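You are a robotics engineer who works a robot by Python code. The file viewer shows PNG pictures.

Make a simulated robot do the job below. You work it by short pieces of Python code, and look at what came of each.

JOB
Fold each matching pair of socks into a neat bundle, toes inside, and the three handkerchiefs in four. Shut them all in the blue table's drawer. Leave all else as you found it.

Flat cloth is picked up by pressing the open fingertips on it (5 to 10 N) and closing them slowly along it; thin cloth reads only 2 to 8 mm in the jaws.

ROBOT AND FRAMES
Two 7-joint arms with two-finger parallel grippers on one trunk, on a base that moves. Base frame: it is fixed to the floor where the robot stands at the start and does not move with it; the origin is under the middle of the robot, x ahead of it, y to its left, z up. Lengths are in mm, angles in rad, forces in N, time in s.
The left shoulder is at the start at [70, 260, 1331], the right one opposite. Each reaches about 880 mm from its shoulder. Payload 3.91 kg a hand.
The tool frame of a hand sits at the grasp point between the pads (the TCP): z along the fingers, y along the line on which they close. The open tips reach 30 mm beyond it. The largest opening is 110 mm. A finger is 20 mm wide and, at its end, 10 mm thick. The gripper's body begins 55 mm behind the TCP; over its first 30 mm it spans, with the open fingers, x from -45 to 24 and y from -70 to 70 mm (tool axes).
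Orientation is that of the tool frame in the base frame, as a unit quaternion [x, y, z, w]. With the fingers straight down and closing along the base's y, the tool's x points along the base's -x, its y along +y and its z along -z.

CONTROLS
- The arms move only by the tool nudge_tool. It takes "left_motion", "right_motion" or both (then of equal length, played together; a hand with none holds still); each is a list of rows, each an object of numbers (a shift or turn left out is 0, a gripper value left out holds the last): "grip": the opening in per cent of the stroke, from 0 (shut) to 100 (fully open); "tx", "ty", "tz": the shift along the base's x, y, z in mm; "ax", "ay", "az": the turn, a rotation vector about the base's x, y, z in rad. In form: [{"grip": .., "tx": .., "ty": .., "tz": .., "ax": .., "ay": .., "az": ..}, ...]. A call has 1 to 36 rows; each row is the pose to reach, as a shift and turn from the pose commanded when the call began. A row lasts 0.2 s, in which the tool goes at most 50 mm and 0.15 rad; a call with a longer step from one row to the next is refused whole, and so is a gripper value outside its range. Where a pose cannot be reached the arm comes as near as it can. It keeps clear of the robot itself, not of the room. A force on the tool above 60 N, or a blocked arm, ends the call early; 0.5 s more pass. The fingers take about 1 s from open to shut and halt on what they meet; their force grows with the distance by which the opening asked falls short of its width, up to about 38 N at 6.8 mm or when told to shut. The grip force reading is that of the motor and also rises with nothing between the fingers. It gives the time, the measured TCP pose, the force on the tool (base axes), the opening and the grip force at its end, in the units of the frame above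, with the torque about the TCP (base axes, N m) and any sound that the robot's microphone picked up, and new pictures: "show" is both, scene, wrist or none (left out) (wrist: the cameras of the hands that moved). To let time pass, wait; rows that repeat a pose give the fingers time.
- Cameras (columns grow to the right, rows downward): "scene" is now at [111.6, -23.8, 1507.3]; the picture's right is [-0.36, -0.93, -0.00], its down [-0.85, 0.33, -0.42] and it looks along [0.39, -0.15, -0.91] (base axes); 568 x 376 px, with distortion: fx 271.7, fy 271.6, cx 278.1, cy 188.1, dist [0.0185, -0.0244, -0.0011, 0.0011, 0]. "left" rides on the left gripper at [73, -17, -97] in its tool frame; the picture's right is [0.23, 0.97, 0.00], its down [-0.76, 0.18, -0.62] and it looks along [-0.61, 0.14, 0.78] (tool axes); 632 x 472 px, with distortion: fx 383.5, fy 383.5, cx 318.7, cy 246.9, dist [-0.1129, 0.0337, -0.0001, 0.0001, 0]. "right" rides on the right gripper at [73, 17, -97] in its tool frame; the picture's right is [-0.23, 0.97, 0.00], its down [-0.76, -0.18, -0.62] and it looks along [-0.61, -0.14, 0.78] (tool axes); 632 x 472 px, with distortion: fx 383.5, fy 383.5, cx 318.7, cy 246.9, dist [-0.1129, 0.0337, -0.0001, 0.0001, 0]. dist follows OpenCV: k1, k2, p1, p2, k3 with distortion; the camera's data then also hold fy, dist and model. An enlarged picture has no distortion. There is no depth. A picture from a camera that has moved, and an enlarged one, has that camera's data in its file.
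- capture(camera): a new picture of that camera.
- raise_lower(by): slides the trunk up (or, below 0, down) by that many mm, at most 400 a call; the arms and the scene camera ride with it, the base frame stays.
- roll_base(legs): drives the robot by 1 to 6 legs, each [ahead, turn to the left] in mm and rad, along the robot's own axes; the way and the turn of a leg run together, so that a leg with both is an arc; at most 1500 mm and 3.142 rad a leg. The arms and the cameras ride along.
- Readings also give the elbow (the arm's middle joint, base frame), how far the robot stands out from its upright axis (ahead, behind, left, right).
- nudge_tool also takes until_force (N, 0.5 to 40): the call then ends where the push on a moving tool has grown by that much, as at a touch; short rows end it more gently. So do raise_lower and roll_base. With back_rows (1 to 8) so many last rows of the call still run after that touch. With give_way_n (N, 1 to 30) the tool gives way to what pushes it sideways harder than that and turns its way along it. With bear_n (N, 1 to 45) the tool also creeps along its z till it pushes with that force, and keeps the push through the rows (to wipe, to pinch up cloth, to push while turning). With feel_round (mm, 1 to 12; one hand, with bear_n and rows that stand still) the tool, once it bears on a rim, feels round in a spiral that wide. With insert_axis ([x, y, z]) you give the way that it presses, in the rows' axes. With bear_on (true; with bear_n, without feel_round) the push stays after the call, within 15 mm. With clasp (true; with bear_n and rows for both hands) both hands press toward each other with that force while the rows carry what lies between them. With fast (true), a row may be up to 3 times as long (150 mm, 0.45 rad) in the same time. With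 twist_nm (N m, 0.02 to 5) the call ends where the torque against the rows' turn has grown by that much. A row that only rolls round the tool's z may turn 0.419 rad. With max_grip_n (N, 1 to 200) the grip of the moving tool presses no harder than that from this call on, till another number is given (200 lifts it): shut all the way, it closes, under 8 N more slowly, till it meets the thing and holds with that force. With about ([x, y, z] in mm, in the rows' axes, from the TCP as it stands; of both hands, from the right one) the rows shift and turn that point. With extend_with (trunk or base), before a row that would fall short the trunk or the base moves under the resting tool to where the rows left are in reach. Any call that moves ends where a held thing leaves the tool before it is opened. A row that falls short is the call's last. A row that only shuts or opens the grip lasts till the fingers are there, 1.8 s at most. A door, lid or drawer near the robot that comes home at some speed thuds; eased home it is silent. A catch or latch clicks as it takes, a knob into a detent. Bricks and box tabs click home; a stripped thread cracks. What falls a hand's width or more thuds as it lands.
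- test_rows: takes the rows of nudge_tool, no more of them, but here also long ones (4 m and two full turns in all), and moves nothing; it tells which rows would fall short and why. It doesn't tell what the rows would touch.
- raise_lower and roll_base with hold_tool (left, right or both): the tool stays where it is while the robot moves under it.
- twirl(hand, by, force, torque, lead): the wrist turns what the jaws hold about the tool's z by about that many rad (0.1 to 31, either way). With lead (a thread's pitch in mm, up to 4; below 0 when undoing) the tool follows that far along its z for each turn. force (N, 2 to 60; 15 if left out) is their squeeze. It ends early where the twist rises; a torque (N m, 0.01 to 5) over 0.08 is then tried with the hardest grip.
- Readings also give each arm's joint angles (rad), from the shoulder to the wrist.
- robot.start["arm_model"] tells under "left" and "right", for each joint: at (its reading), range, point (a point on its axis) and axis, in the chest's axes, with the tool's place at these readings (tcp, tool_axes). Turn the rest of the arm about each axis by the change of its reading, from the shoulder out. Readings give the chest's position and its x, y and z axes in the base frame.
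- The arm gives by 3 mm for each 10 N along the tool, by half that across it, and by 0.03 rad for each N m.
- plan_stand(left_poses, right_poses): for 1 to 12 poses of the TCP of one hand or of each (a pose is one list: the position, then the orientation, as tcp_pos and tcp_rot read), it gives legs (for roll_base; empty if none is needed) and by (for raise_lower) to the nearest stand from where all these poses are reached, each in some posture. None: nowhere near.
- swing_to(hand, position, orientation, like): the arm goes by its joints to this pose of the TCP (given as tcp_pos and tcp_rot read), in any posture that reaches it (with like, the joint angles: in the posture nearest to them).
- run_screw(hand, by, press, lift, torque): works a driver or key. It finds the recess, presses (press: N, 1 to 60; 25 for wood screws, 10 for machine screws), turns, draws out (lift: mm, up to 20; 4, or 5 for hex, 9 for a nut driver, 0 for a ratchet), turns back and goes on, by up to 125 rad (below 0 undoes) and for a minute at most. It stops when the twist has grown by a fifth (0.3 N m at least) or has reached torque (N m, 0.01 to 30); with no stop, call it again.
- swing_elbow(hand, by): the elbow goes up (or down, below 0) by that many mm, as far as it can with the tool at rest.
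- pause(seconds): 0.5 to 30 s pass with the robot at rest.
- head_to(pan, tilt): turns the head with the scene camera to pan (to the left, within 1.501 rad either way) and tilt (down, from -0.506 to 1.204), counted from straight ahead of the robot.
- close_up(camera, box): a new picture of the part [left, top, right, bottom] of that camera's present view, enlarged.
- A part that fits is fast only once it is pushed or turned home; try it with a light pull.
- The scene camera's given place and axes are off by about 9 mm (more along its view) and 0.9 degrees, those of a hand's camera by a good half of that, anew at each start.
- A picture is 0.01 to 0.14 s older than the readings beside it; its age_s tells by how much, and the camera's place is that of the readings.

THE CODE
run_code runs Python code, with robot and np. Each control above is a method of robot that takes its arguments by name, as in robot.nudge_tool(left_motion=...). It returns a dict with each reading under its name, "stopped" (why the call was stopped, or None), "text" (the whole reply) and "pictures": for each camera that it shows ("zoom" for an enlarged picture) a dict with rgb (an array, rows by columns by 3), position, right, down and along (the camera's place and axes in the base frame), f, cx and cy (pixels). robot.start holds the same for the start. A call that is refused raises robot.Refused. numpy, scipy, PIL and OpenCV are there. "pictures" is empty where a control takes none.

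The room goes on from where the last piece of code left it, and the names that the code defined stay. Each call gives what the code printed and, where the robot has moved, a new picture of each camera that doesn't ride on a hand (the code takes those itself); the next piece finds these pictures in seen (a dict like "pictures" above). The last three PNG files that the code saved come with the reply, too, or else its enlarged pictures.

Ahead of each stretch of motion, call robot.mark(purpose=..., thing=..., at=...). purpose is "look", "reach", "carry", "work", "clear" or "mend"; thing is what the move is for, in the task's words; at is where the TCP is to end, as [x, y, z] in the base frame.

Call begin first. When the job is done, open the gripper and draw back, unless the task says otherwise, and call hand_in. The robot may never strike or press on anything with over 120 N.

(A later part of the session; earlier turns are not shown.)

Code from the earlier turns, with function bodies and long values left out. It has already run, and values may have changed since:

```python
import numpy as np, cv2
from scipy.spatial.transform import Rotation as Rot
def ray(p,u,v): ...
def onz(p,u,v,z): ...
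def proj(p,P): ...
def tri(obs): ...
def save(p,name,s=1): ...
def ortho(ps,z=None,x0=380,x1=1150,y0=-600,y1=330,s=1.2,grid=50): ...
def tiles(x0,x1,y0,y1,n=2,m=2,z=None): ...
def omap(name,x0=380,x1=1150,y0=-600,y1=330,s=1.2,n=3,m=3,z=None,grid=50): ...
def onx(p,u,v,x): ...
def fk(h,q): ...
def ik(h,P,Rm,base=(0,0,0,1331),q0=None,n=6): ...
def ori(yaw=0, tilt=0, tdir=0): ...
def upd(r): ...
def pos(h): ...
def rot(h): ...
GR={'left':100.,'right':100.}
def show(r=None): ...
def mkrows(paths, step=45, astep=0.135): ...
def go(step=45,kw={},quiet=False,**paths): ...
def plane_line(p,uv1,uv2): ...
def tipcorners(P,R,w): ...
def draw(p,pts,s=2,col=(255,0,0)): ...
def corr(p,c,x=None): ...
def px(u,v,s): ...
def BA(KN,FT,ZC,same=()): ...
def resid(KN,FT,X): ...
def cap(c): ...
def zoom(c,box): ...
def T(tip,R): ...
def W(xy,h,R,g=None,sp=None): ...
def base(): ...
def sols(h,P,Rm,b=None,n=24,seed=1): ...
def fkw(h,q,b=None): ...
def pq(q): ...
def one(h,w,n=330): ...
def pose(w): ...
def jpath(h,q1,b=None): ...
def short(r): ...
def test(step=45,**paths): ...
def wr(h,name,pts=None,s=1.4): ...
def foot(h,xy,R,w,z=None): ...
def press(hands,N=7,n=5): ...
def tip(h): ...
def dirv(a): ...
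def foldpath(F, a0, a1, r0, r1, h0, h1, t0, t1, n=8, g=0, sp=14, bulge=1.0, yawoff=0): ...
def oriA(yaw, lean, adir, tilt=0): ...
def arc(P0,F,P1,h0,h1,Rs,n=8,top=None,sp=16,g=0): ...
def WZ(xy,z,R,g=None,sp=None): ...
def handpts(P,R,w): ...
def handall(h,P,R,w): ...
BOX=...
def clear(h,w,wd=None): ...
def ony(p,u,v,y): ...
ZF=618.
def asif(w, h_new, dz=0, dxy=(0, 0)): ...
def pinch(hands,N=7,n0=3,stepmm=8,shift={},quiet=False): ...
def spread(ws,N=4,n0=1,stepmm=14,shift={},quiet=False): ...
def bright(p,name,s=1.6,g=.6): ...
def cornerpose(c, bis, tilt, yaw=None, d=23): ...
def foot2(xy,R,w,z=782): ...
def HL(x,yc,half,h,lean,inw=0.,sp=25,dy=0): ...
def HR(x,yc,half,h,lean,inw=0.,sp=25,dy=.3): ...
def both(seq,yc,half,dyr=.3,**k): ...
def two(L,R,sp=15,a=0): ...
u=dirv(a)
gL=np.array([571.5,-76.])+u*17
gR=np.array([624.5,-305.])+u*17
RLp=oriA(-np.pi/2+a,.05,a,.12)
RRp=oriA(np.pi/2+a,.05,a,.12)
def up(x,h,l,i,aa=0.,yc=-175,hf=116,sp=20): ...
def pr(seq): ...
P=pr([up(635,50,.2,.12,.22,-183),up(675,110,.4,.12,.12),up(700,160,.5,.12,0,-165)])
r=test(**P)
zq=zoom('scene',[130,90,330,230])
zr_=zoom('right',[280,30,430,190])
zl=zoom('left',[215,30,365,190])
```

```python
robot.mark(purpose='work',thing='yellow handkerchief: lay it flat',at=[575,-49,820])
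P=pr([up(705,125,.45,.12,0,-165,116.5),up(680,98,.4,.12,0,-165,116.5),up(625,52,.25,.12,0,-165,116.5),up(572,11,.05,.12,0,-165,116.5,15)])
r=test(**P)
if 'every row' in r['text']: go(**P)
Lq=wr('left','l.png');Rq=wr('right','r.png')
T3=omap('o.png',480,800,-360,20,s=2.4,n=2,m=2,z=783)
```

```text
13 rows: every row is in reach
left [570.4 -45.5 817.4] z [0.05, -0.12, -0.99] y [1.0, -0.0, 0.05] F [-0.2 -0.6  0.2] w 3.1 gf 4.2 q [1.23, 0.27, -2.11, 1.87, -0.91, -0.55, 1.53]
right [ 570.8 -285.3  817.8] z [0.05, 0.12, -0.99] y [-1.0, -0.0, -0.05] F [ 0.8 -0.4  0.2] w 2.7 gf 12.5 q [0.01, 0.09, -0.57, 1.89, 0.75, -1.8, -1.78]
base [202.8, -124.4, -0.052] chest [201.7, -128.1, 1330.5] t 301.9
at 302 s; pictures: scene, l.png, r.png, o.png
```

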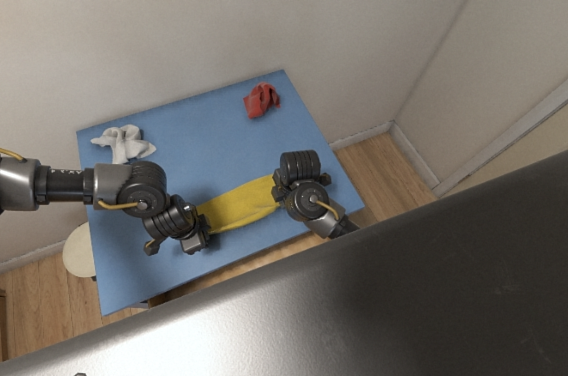

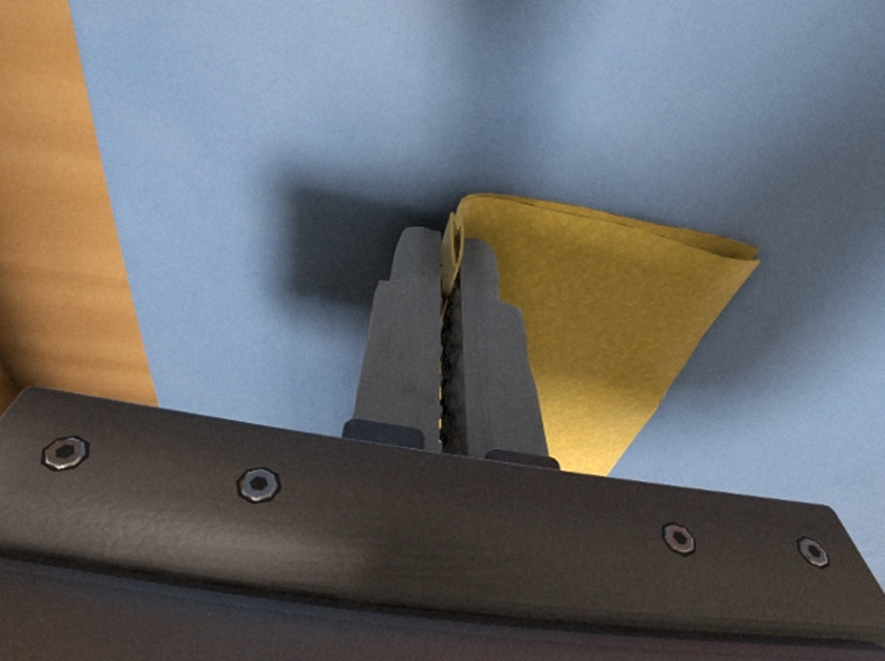

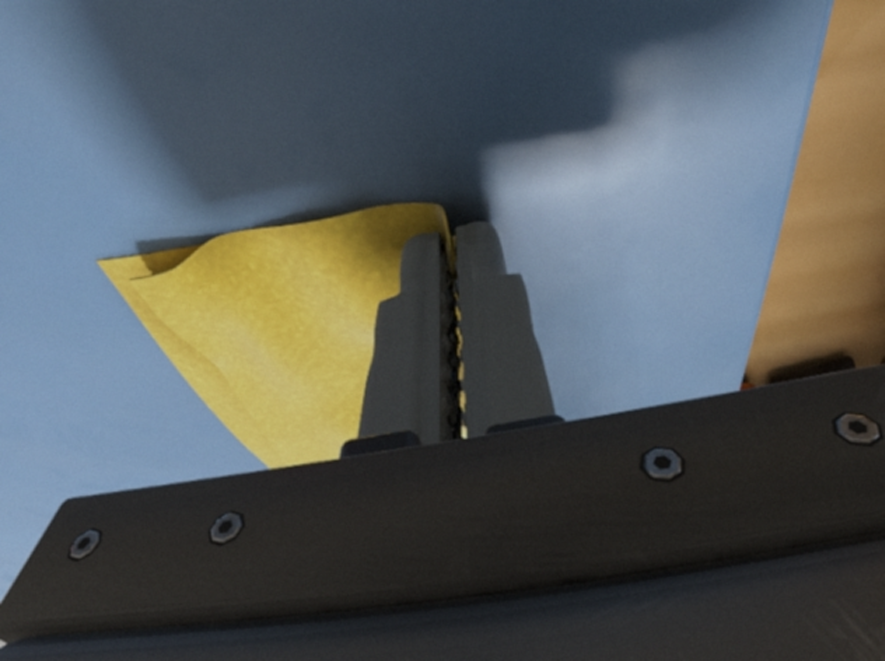

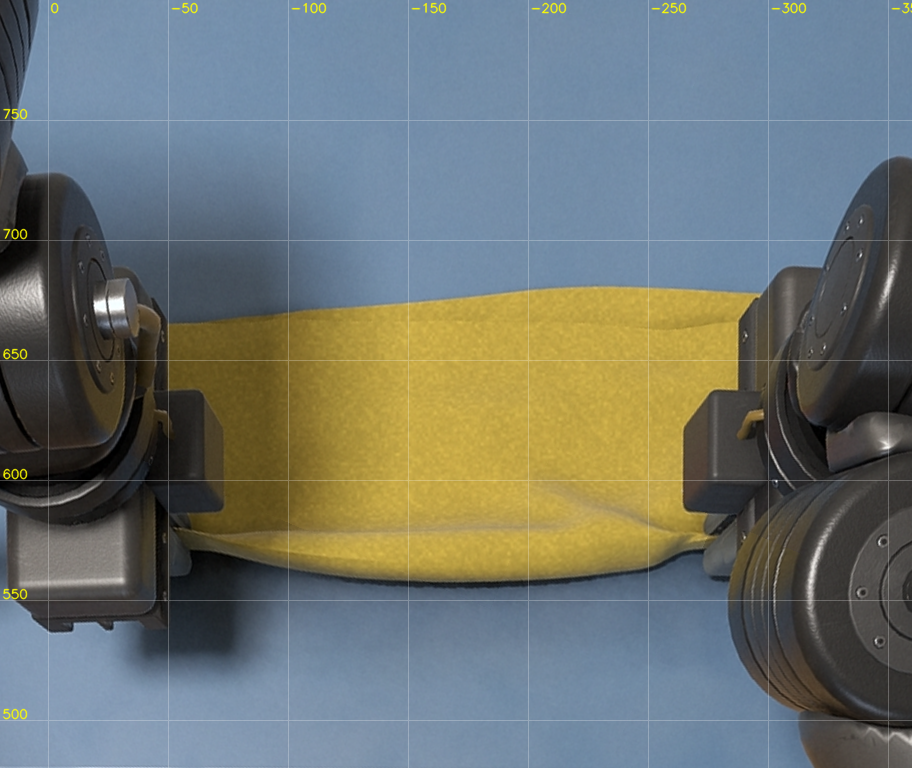

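```python
def up2(x,h,l,i,g,yc=-165,hf=116.5,sp=12):
    s=up(x,h,l,i,0,yc,hf,sp);return tuple((w[0],w[1],g,sp) for w in s)
for ln in (.75,.6):
    P=pr([up2(568,14,ln,.15,0),up2(567,17,ln,.15,14),up2(540,34,ln,.15,22),up2(540,70,ln-.2,.2,30,hf=150,sp=25)])
    r=test(**P)
    if 'every row' in r['text']:
        robot.mark(purpose='clear',thing='yellow handkerchief',at=[525,-10,870]);go(**P);break
Lq=wr('left','l.png');Rq=wr('right','r.png')
T3=omap('o.png',480,800,-360,20,s=2.4,n=2,m=2,z=783)
```

```text
13 rows: every row is in reach
left [524.6  -9.7 872. ] z [0.51, -0.2, -0.84] y [0.85, 0.0, 0.52] F [-0.8  0.   0.2] w 30.3 gf 0.1 q [0.61, 0.61, -1.54, 2.29, -0.89, -1.47, 0.92]
right [ 524.2 -321.   872. ] z [0.51, 0.2, -0.83] y [-0.85, 0.0, -0.52] F [ 0.7 -0.7 -0.4] w 29.8 gf 0.0 q [-0.28, 0.38, -0.29, 2.29, -0.72, -1.22, -0.43]
base [202.8, -124.4, -0.052] chest [201.2, -127.6, 1330.0] t 306.4
at 306 s; pictures: scene, l.png, r.png, o.png
```

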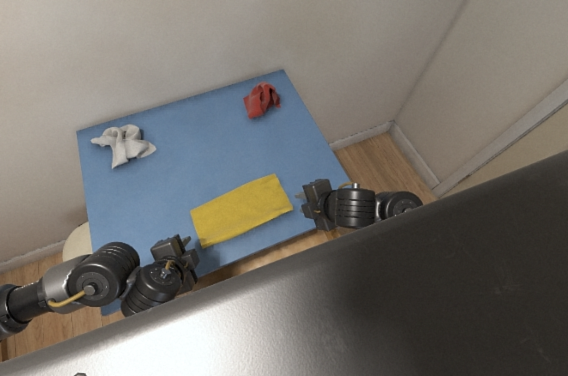

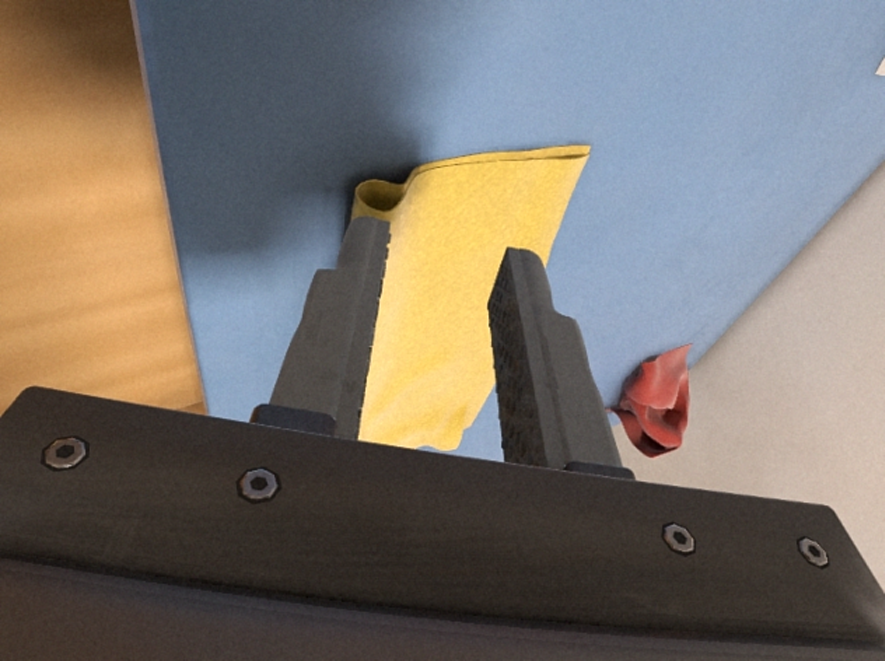

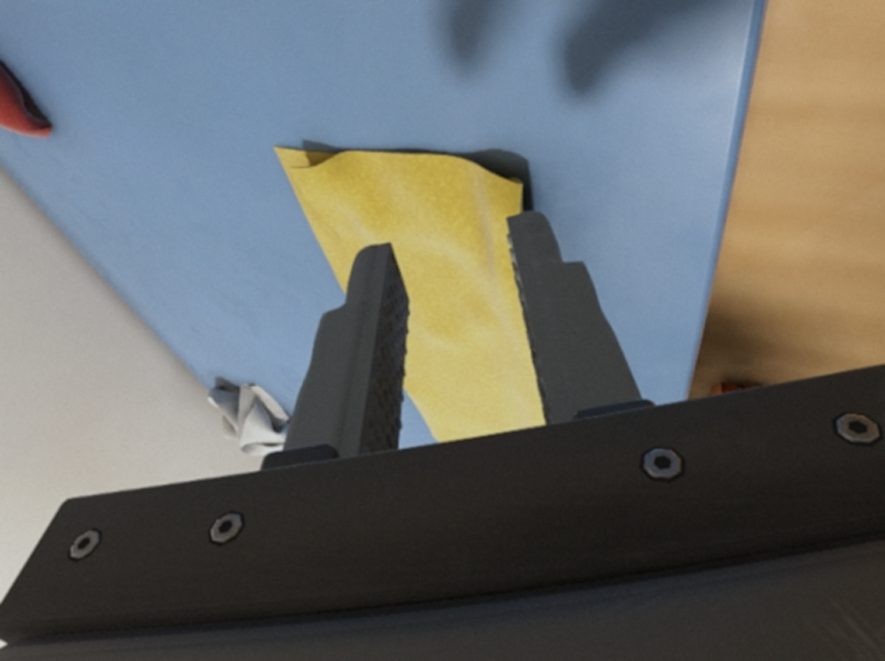

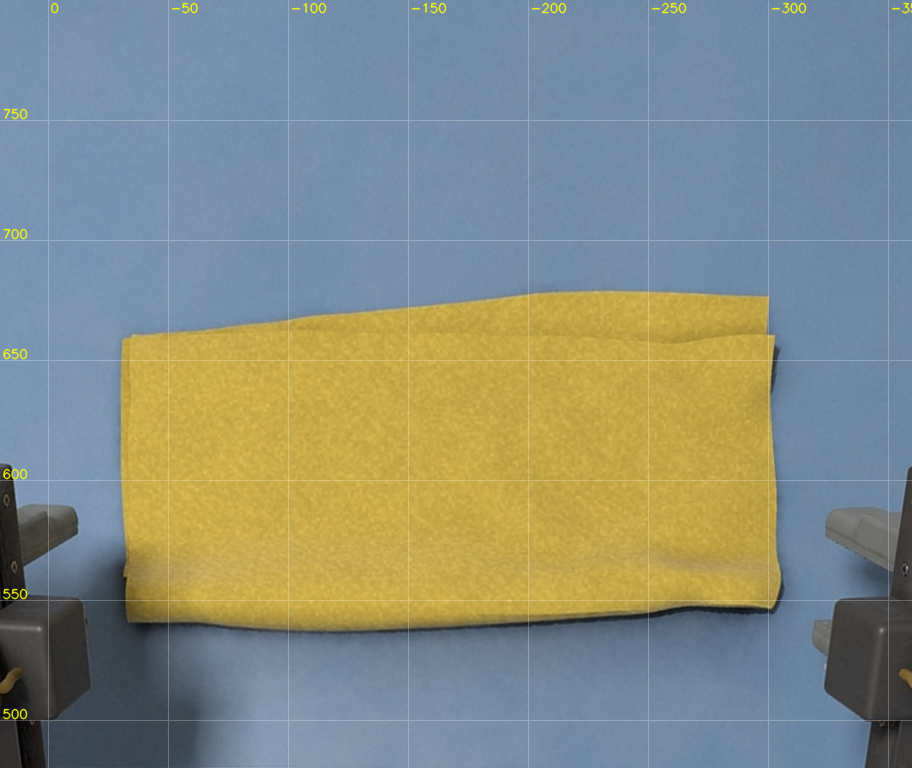

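```python
gM=np.array([602,-166.5]);RM=ori(0,.05,0)
appR=[W([570,-280],70,oriA(.9,.3,0,.1),55),W(gM+[0,-15],45,RM,66),W(gM,12,RM,66,20)]
appL=[W([540,60],80,oriA(-1.3,.4,0,.15),30),W([560,130],85,oriA(-1.0,.35,0,.1),30),W([560,135],85,oriA(-1.0,.35,0,.1),30)]
def RD2(lean,tilt=0.,yaw=0): return oriA(yaw,lean,-np.pi/2,tilt)
for ln in (.75,.6,.45):
    car=[W(gM,60,RM,0,20),W(gM,135,ori(0,.3,0),0,25),W([420,-290],135,ori(0,.3,0),0,30),WZ([395,-345],790,RD2(0,.1),0,30),WZ([392,-368],ZF+108,RD2(0),0,20)]
    lay=[WZ([392,-340],ZF+70,RD2(ln*.4),0,15),WZ([392,-305],ZF+35,RD2(ln*.8),0,15),WZ([392,-280],ZF+14,RD2(ln),0,12)]
    r=test(right=appR+car+lay,left=appL+[appL[-1]]*8)
    print([clear('right',w,4) for w in car[-2:]+lay])
```

```text
51 rows: right hand would fall short: row 2, 14, 15, 16, 17, 18, 19, 20, 21, 22, 23, 24, 25, 26, 27, 28, 29, 30, 31, 32, 33, 34, 35, 36 (row 2: the arm can't take that pose from this posture; short by 7.0 mm and 0.087 rad; another posture of the arm reaches the last pose; )
[{'top': 75, 'front': 123, 'lside': 436, 'rside': 63, 'floor': 171}, {'top': 52, 'front': 89, 'lside': 445, 'rside': 16, 'floor': 108}, {'top': 42, 'front': 43, 'lside': 379, 'rside': 45, 'floor': 66}, {'top': 38, 'front': 31, 'lside': 300, 'rside': 81, 'floor': 28}, {'top': 38, 'front': 31, 'lside': 255, 'rside': 107, 'floor': 6}]
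51 rows: right hand would fall short: row 2, 14, 15, 16, 17, 18, 19, 20, 21, 22, 23, 24, 25, 26, 27, 28, 29, 30, 31, 32, 33, 34, 35, 36 (row 2: the arm can't take that pose from this posture; short by 7.0 mm and 0.087 rad; another posture of the arm reaches the last pose; )
[{'top': 75, 'front': 123, 'lside': 436, 'rside': 63, 'floor': 171}, {'top': 52, 'front': 89, 'lside': 445, 'rside': 16, 'floor': 108}, {'top': 42, 'front': 45, 'lside': 386, 'rside': 43, 'floor': 67}, {'top': 38, 'front': 31, 'lside': 319, 'rside': 71, 'floor': 29}, {'top': 38, 'front': 31, 'lside': 273, 'rside': 106, 'floor': 7}]
50 rows: right hand would fall short: row 2, 14, 15, 16, 17, 18, 19, 20, 21, 22, 23, 24, 25, 26, 27, 28, 32, 33, 34, 35, 36 (row 2: the arm can't take that pose from this posture; short by 7.0 mm and 0.087 rad; another posture of the arm reaches the last pose; )
[{'top': 75, 'front': 123, 'lside': 436, 'rside': 63, 'floor': 171}, {'top': 52, 'front': 89, 'lside': 445, 'rside': 16, 'floor': 108}, {'top': 42, 'front': 48, 'lside': 394, 'rside': 41, 'floor': 68}, {'top': 38, 'front': 31, 'lside': 335, 'rside': 58, 'floor': 31}, {'top': 38, 'front': 31, 'lside': 296, 'rside': 90, 'floor': 9}]
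at 306 s; pictures: scene
```

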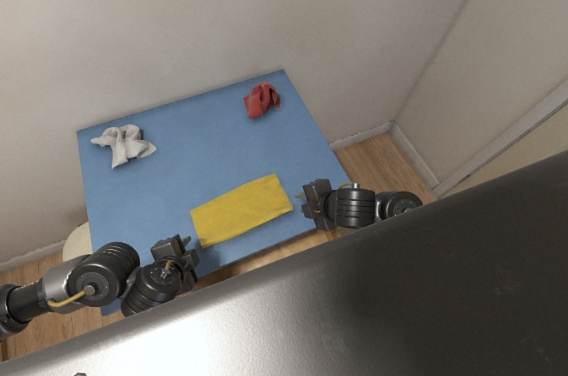

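```python
RM=ori(np.pi,.05,0)
appR=[W([570,-280],70,oriA(2.2,.35,0.3),55),W(gM+[0,-15],45,oriA(np.pi-.1,.15,0.3),66),W(gM,12,RM,66,20)]
def RD2(lean,fw=0.,yaw=np.pi):
    return Rot.from_rotvec([0,-fw,0]).as_matrix()@oriA(yaw,lean,-np.pi/2)
xq=362
for ln,inw,fw in ((.75,.2,.2),(.6,.3,.1),(.6,.0,.2),(.45,.3,.0)):
    car=[W(gM,60,RM,0,20),W(gM,130,RD2(-inw,fw),0,25),W([430,-270],125,RD2(-inw,fw),0,30),WZ([xq+5,-345],790,RD2(-inw/2,.05),0,30),WZ([xq,-368],ZF+108,RD2(0),0,20)]
    lay=[WZ([xq,-340],ZF+70,RD2(ln*.4),0,15),WZ([xq,-305],ZF+35,RD2(ln*.8),0,15),WZ([xq,-280],ZF+14,RD2(ln),0,12)]
    r=test(right=appR+car+lay,left=appL+[appL[-1]]*8)
print([clear('right',w,4) for w in car[-2:]+lay])
```

```text
48 rows: right hand would fall short: row 20, 21, 34, 35, 36 (row 20: joint 3, 4 at its end; short by 34.0 mm and 0.0 rad; another posture of the arm reaches the last pose; )
48 rows: right hand would fall short: row 20, 35, 36 (row 20: joint 3, 4 at its end; short by 16.0 mm and 0.0 rad; another posture of the arm reaches the last pose; )
48 rows: right hand would fall short: row 20, 21, 35, 36 (row 20: joint 2, 4 at its end; short by 20.0 mm and 0.0 rad; another posture of the arm reaches the last pose; )
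47 rows: every row is in reach
[{'top': 102, 'front': 97, 'lside': 452, 'rside': 62, 'floor': 170}, {'top': 58, 'front': 78, 'lside': 445, 'rside': 16, 'floor': 108}, {'top': 27, 'front': 50, 'lside': 394, 'rside': 41, 'floor': 68}, {'top': 24, 'front': 49, 'lside': 335, 'rside': 58, 'floor': 31}, {'top': 24, 'front': 46, 'lside': 297, 'rside': 90, 'floor': 9}]
at 306 s; pictures: scene
```

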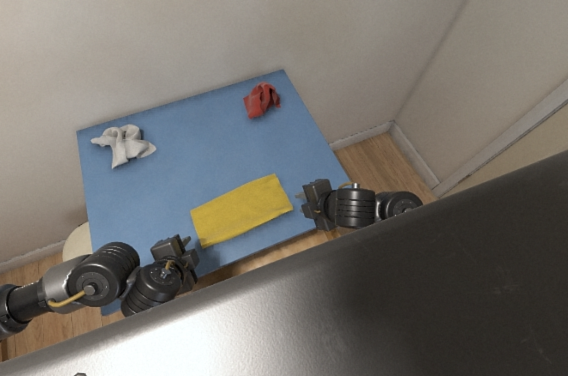

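```python
robot.mark(purpose='reach',thing='yellow handkerchief: middle of the strip',at=[602,-166,815])
RM=ori(np.pi,0,0);appR[-1]=W(gM,12,RM,66,20)
go(right=appR,left=appL,quiet=True)
Rq=wr('right','r0.png',foot2(gM,RM,66,784))
robot.mark(purpose='work',thing='yellow handkerchief: second fold',at=[602,-166,937])
pinch(['right'],N=8,stepmm=9)
wr('right','r.png')
zq=zoom('scene',[170,150,320,270]);save(zq,'s.png',1.6)
```

```text
left [548.4 137.7 889.7] z [0.39, -0.08, -0.92] y [0.79, 0.53, 0.29] F [ 0.  -0.2  0.4] w 30.3 gf 0.0 q [-0.16, 0.49, -0.65, 2.36, 1.31, -1.61, -1.48]
right [ 601.6 -166.6  811.7] z [0.01, -0.0, -1.0] y [-0.0, -1.0, 0.0] F [ 0.7 -1.3  8.8] w 2.6 gf 37.8 q [1.16, 0.01, -1.93, 1.48, -1.17, -0.39, -0.15]
base [202.8, -124.4, -0.052] chest [200.9, -127.8, 1330.8] t 314.3
right tip [ 601.8 -166.7  781.7] w 2.6
at 314 s; pictures: scene, r0.png, r.png, s.png
```

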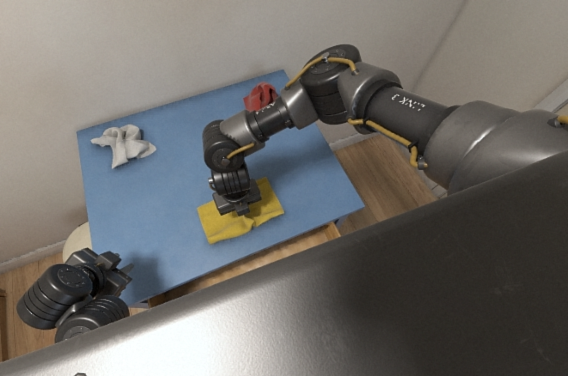

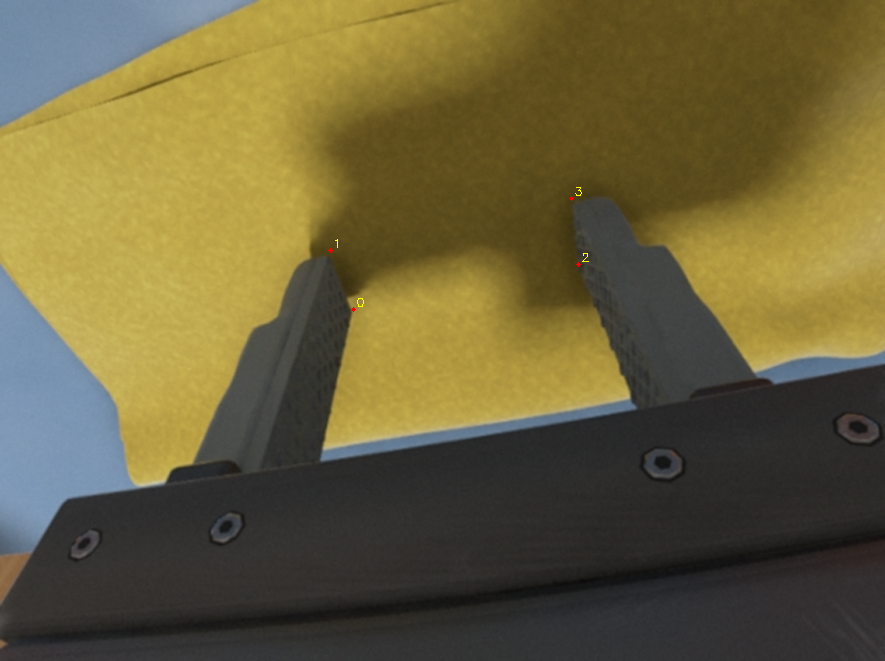

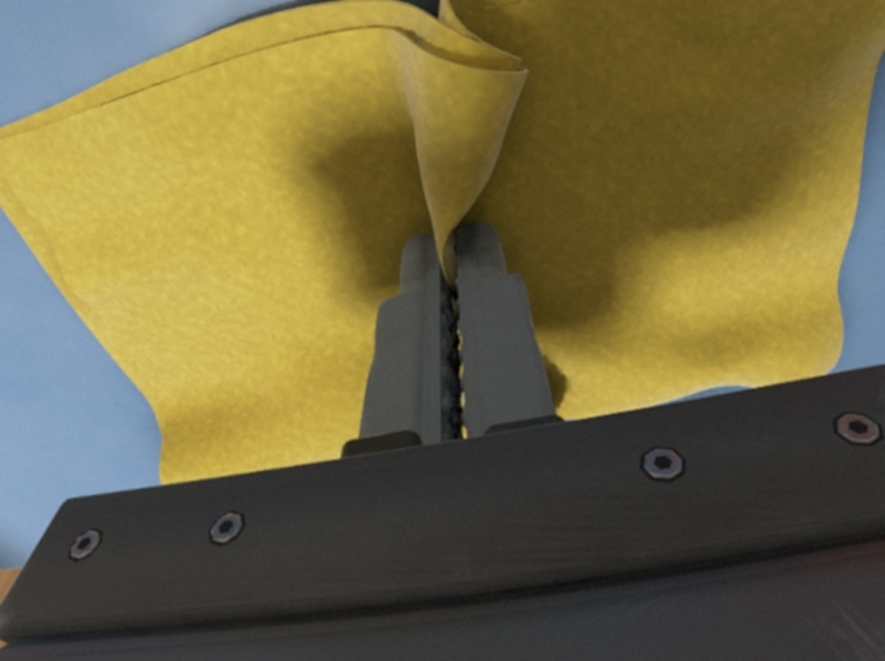

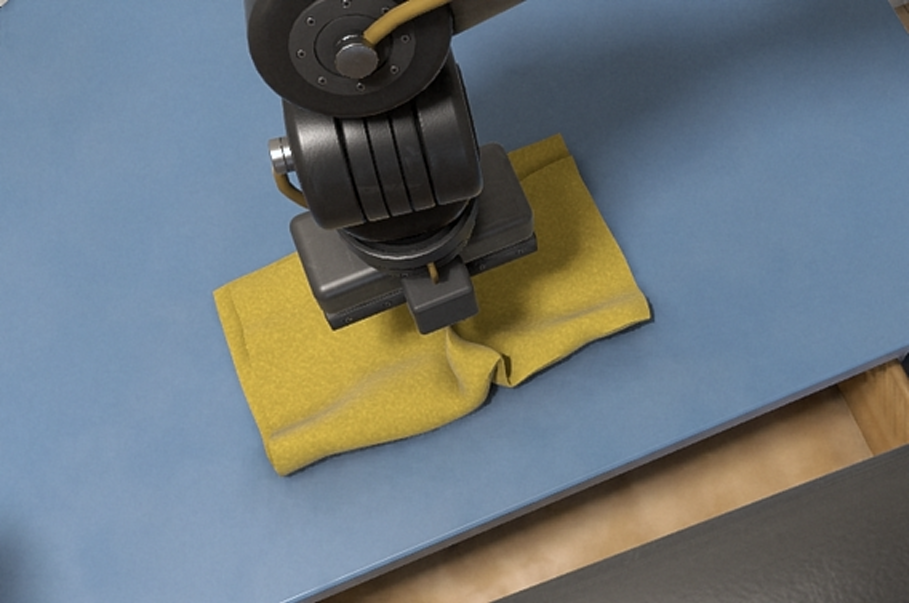

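```python
import inspect
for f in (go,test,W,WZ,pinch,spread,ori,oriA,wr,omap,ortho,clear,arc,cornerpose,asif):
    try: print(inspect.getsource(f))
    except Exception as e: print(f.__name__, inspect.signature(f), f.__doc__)
print(pos('right'),tip('right'),GR)
s=cap('scene'); save(s,'s.png') if False else None
bright(s,'s.png',2,1.0)
wr('right','r.png',[])
for w in car+lay: print(w)
```

```text
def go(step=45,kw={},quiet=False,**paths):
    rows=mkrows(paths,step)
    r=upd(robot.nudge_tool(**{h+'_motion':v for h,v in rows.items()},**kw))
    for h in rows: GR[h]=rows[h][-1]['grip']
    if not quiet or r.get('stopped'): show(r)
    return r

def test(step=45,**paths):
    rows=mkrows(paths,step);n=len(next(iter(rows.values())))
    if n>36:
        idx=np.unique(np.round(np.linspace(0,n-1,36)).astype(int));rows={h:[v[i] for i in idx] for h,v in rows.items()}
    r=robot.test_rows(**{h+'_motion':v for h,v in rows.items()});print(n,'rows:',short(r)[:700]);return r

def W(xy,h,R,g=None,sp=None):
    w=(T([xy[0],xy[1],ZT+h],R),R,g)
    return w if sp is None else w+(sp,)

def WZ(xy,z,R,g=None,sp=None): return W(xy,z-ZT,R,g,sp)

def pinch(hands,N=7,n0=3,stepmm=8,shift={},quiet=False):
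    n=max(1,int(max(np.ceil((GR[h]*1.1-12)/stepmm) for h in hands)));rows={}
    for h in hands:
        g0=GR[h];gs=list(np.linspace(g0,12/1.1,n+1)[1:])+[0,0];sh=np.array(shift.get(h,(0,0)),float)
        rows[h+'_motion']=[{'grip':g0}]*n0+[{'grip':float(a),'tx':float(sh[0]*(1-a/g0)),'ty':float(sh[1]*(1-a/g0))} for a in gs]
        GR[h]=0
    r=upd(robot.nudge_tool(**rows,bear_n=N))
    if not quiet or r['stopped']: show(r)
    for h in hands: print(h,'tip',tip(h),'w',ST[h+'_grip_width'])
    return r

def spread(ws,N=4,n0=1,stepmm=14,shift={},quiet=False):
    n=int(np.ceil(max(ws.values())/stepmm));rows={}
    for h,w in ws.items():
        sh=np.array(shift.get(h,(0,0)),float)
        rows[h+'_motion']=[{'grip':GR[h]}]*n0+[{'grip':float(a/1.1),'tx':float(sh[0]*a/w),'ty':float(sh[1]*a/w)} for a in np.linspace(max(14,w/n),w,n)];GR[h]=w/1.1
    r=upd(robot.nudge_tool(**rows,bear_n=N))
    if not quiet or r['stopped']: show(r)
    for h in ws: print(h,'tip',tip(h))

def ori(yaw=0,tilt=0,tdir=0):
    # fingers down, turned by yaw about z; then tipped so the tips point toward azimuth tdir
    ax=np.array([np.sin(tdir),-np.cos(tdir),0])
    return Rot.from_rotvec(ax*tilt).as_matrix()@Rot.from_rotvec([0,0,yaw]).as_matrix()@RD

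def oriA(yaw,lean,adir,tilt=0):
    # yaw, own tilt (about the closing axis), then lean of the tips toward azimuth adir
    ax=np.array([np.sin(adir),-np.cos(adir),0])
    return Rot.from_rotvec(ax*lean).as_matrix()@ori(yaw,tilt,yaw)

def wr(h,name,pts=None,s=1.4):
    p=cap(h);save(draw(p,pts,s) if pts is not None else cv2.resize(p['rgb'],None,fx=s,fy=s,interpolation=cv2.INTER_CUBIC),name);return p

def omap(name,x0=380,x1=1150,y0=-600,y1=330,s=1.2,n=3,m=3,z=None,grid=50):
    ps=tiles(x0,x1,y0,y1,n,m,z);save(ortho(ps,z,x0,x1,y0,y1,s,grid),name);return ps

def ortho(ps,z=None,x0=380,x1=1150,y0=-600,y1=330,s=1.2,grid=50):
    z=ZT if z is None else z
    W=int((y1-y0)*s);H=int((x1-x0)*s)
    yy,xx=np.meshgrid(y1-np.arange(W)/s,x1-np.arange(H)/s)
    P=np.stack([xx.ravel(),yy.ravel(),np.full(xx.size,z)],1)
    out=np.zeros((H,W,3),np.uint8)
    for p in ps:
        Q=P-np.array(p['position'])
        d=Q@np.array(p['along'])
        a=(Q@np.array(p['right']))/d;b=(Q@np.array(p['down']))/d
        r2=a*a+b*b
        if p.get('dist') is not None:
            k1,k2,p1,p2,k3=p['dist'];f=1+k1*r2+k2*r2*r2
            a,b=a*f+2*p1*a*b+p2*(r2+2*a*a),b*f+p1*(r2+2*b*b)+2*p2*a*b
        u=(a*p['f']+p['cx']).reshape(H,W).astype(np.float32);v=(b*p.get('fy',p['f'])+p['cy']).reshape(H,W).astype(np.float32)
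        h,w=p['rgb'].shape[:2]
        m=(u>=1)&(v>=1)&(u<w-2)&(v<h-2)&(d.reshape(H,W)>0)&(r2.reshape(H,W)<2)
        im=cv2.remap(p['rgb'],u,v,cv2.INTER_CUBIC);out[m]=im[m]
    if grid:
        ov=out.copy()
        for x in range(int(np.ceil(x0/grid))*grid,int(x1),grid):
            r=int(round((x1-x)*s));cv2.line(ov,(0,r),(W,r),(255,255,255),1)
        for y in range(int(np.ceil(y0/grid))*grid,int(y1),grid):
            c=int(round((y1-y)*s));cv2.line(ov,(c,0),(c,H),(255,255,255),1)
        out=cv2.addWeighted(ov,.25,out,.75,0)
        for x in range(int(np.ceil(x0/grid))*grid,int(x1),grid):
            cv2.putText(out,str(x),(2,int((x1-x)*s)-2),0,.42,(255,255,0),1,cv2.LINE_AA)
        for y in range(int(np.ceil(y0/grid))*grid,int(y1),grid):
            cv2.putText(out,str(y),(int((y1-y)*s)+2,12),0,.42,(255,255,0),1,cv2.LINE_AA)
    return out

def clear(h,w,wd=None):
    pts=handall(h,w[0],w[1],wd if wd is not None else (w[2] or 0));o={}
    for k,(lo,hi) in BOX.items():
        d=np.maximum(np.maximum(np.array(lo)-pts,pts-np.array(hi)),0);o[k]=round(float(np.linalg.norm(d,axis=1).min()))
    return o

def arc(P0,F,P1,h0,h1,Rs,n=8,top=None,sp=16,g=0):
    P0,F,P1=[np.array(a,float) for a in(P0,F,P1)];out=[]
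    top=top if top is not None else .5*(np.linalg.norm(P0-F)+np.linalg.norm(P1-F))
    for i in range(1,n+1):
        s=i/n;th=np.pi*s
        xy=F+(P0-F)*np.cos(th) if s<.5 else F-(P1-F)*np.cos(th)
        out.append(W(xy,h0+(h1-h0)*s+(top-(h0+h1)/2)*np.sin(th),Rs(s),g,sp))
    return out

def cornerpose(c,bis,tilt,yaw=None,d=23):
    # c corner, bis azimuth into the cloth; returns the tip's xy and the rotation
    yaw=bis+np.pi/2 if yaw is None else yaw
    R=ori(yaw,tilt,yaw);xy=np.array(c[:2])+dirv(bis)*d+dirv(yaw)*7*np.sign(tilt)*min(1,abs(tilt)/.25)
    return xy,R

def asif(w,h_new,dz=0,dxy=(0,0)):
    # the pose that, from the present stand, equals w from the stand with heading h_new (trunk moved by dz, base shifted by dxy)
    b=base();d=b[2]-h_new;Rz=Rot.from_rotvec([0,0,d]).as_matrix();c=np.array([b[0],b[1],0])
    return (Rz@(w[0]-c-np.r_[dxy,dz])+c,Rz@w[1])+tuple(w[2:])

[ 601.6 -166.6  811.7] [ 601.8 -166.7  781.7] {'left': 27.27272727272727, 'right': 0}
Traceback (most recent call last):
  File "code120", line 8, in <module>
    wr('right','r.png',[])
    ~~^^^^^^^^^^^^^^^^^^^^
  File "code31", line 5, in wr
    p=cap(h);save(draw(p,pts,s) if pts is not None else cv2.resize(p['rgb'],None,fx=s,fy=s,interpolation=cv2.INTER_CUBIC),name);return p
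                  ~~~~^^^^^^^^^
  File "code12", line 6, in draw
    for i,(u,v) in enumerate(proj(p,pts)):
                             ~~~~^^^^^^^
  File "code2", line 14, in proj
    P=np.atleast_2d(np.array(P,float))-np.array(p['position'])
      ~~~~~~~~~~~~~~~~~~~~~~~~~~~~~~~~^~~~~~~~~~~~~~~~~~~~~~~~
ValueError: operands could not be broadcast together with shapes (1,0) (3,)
at 314 s; pictures: s.png
```

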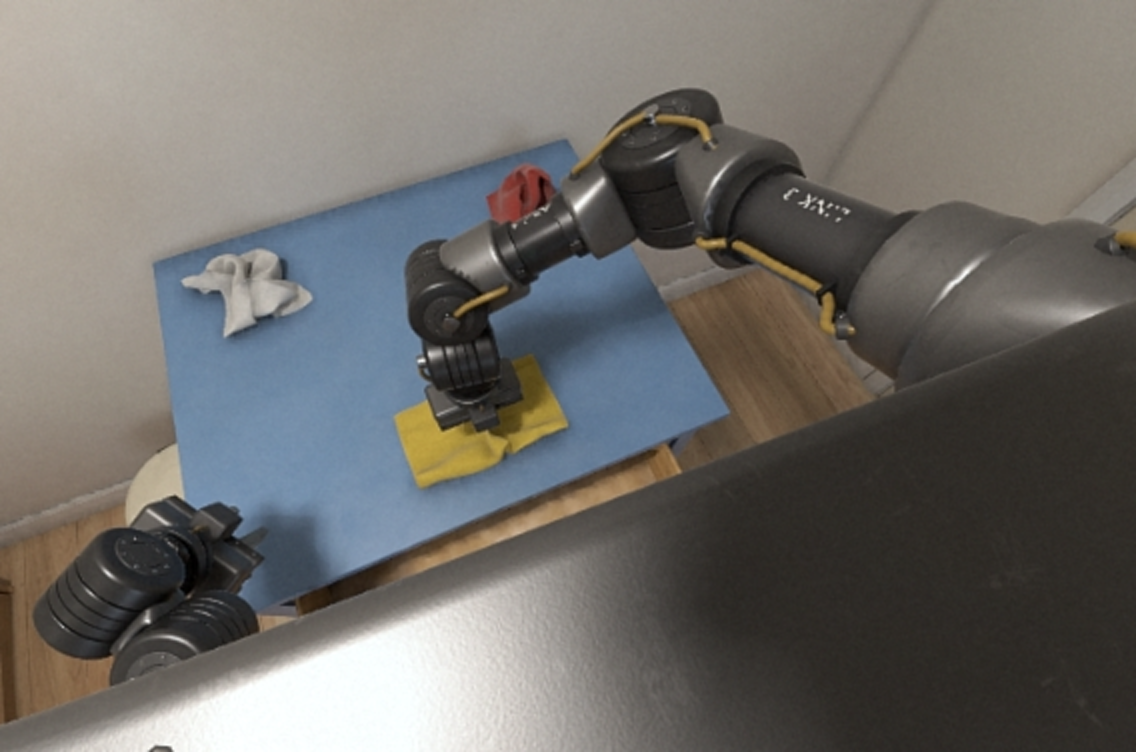

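```python
wr('right','r.png')
z=zoom('scene',[185,165,305,255]); bright(z,'z.png',1.3,1.0)
for w in car+lay: print(np.round(w[0]),w[2:])
print(gM)
print(BOX)
```

```text
[ 601. -166.  867.] (0, 20)
[ 602. -175.  936.] (0, 25)
[ 430. -279.  931.] (0, 30)
[ 366. -349.  820.] (0, 30)
[ 362. -368.  756.] (0, 20)
[ 362. -335.  718.] (0, 15)
[ 362. -294.  681.] (0, 15)
[ 362. -267.  659.] (0, 12)
[ 602.  -166.5]
{'top': ([479, -500, 748], [1075, 237, 780]), 'front': ([236, -415, 615], [268, 155, 750]), 'lside': ([266, 141, 615], [700, 153, 740]), 'rside': ([266, -408, 615], [700, -396, 740]), 'floor': ([266, -396, 610], [700, 141, 618.0])}
at 314 s; pictures: r.png, z.png
```

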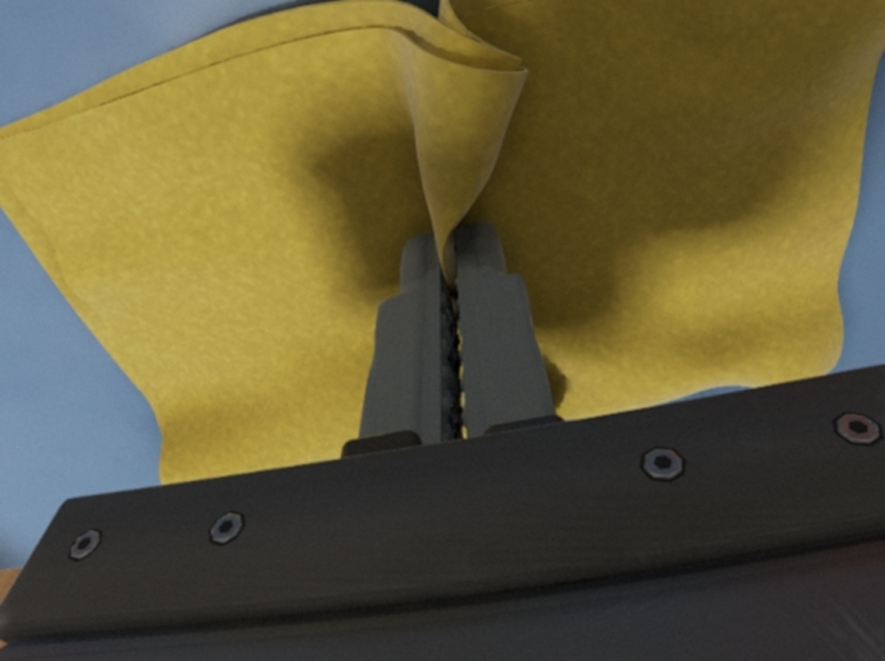

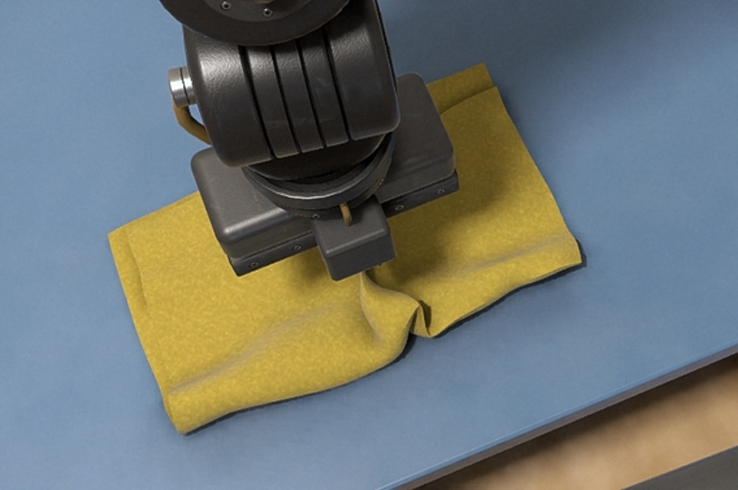

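```python
robot.mark(purpose='work',thing='yellow handkerchief (second fold: lift by its middle)',at=[float(a) for a in car[1][0]])
go(right=car[:2])
wr('right','r.png')
z=zoom('scene',[175,135,315,255]); bright(z,'z.png',1.3,1.0)
wr('left','l.png')
```

```text
left [548.9 137.9 889.5] z [0.39, -0.08, -0.92] y [0.79, 0.53, 0.29] F [-0.2 -0.2  0.2] w 30.3 gf 0.0 q [-0.16, 0.49, -0.65, 2.36, 1.31, -1.61, -1.48]
right [ 602.8 -175.3  932.2] z [-0.0, 0.29, -0.96] y [-0.0, -0.96, -0.29] F [ 0.9 -0.2 -0.2] w 2.6 gf 38.1 q [1.33, 0.27, -1.79, 1.92, -1.07, -0.3, -0.08]
base [202.8, -124.4, -0.052] chest [201.7, -127.6, 1331.2] t 316.7
at 318 s; pictures: scene, r.png, z.png, l.png
```

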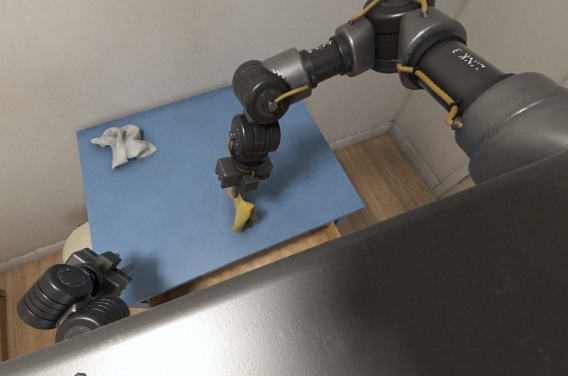

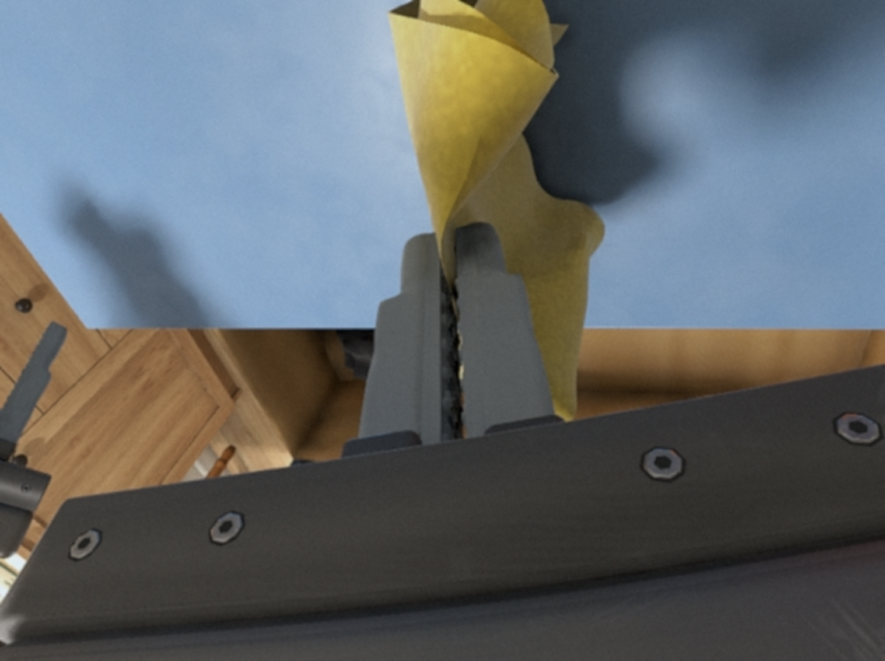

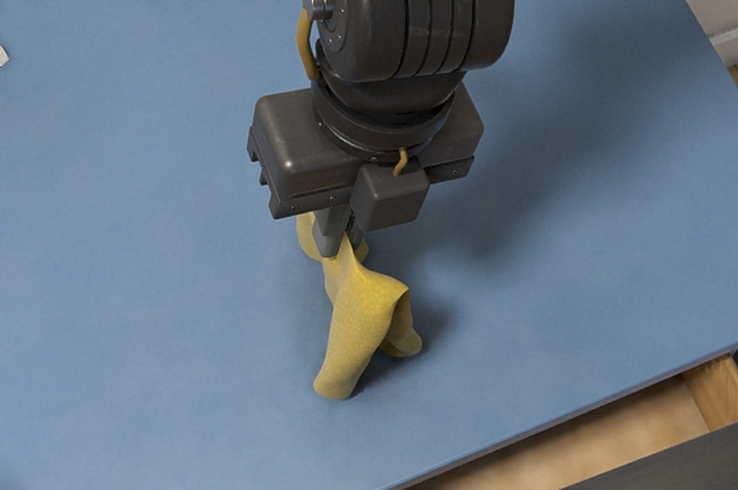

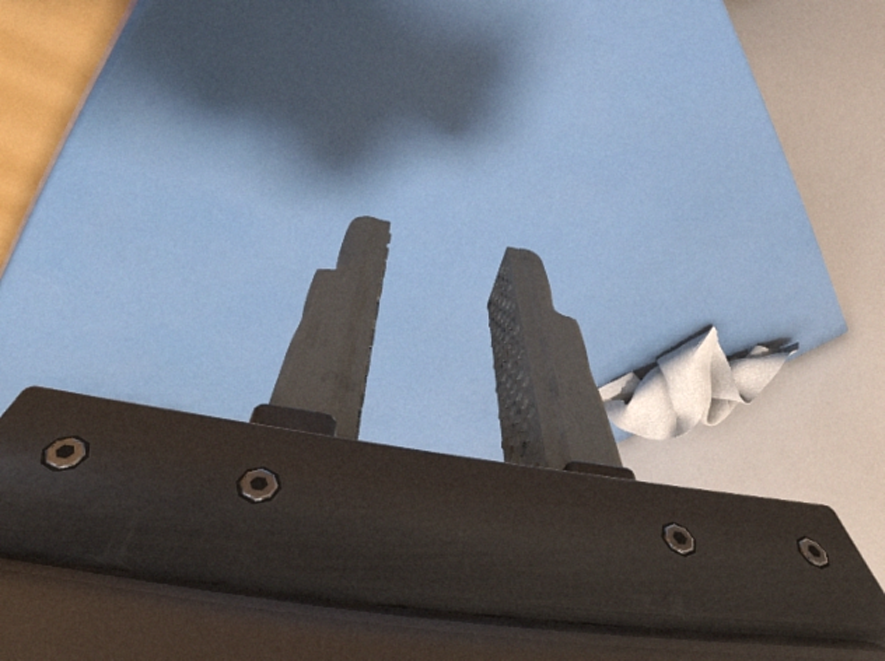

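```python
z=zoom('scene',[212,172,276,240]); bright(z,'z.png',1.5,1.0)
z=zoom('right',[240,0,460,170]); bright(z,'r.png',1.3,1.0)
print(tip('right'))
s=cap('scene')
for uv in [(236,231),(252,222),(250,207)]:
    print(uv,onz(s,uv,781) if True else None)
```

```text
[ 602.7 -166.5  903.5]
Traceback (most recent call last):
  File "code123", line 6, in <module>
    print(uv,onz(s,uv,781) if True else None)
             ~~~^^^^^^^^^^
TypeError: onz() missing 1 required positional argument: 'z'
at 318 s; pictures: z.png, r.png
```

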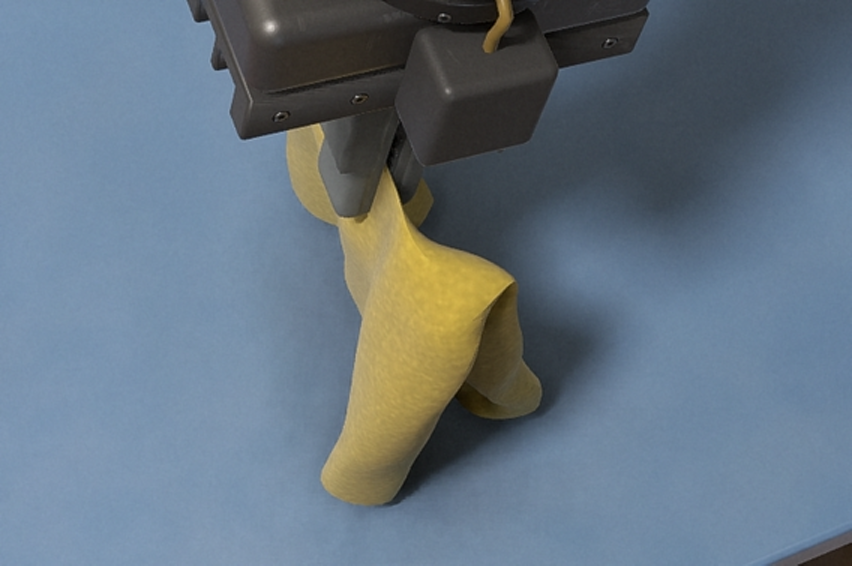

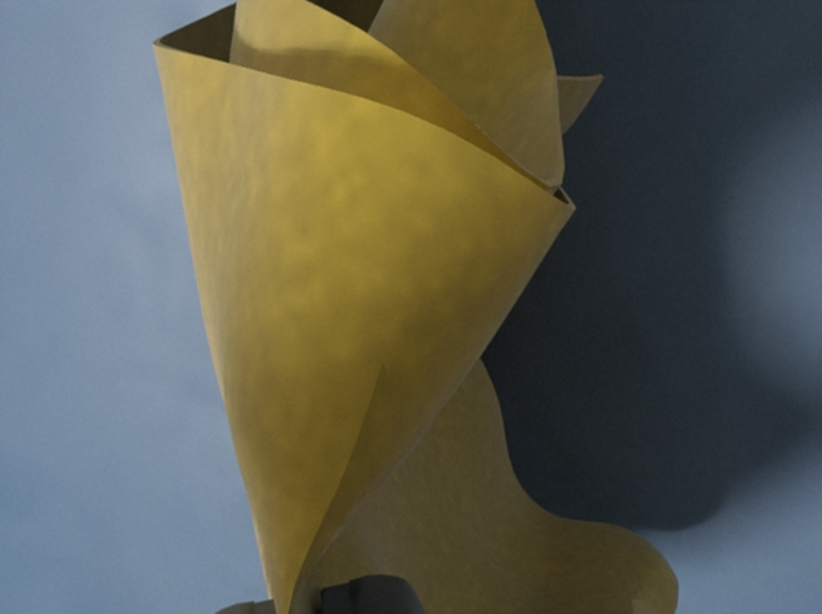

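```python
xq=365
car2=[W([520,-215],140,RD2(-.3,0),0,30),W([412,-290],132,RD2(-.3,0),0,30),WZ([xq+8,-345],830,RD2(-.2,.05),0,30),WZ([xq,-378],ZF+125,RD2(0),0,22)]
lay2=[WZ([xq,-372],ZF+104,RD2(.1),0,12),WZ([xq,-335],ZF+76,RD2(.22),0,14),WZ([xq,-292],ZF+42,RD2(.36),0,14),WZ([xq,-256],ZF+14,RD2(.45),0,12)]
r=test(right=car2+lay2)
for w in car2+lay2: print(np.round(w[0]),clear('right',w))
```

```text
34 rows: right hand would fall short: row 8, 9, 10, 11 (row 8: joint 3, 4 at its end; short by 5.0 mm and 0.0 rad; another posture of the arm reaches the last pose; )
[ 520. -224.  946.] {'top': 134, 'front': 292, 'lside': 390, 'rside': 244, 'floor': 296}
[ 412. -299.  938.] {'top': 138, 'front': 206, 'lside': 455, 'rside': 192, 'floor': 288}
[ 372. -351.  859.] {'top': 107, 'front': 123, 'lside': 472, 'rside': 97, 'floor': 210}
[ 365. -378.  773.] {'top': 73, 'front': 87, 'lside': 458, 'rside': 9, 'floor': 125}
[ 365. -369.  752.] {'top': 53, 'front': 72, 'lside': 439, 'rside': 14, 'floor': 103}
[ 365. -328.  723.] {'top': 28, 'front': 53, 'lside': 385, 'rside': 49, 'floor': 74}
[ 365. -281.  688.] {'top': 21, 'front': 52, 'lside': 322, 'rside': 73, 'floor': 38}
[ 365. -243.  659.] {'top': 21, 'front': 49, 'lside': 274, 'rside': 114, 'floor': 10}
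at 318 s; pictures: scene
```

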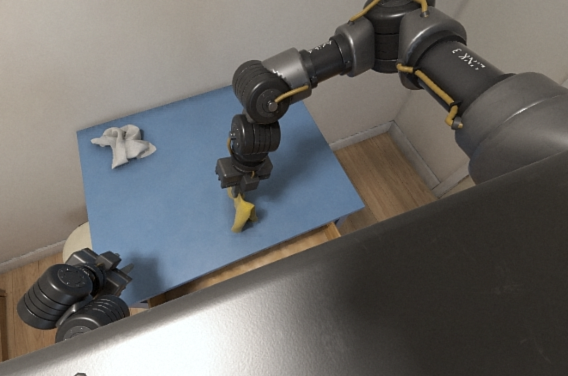

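```python
car2=[W([520,-215],138,RD2(-.3,0),0,30),W([432,-272],124,RD2(-.3,0),0,30),WZ([xq+10,-335],815,RD2(-.2,.05),0,28),WZ([xq,-374],ZF+132,RD2(0),0,22)]
r=test(right=car2+lay2)
if 'every row' in r['text']:
    robot.mark(purpose='carry',thing='yellow handkerchief into the drawer',at=[float(a) for a in lay2[-1][0]])
    go(right=car2)
    wr('right','r.png')
```

```text
34 rows: every row is in reach
left [548.7 137.6 889.6] z [0.39, -0.08, -0.92] y [0.79, 0.53, 0.29] F [-0.5 -0.2  0.2] w 30.3 gf 0.0 q [-0.16, 0.49, -0.65, 2.36, 1.31, -1.61, -1.48]
right [ 364.7 -374.3  781.1] z [-0.0, 0.01, -1.0] y [-0.0, -1.0, -0.01] F [ 0.7 -0.6 -0.4] w 2.6 gf 37.8 q [0.89, 0.58, -2.2, 2.18, -0.94, -1.02, -0.18]
base [202.8, -124.4, -0.052] chest [201.5, -127.9, 1330.6] t 322.5
at 323 s; pictures: scene, r.png
```

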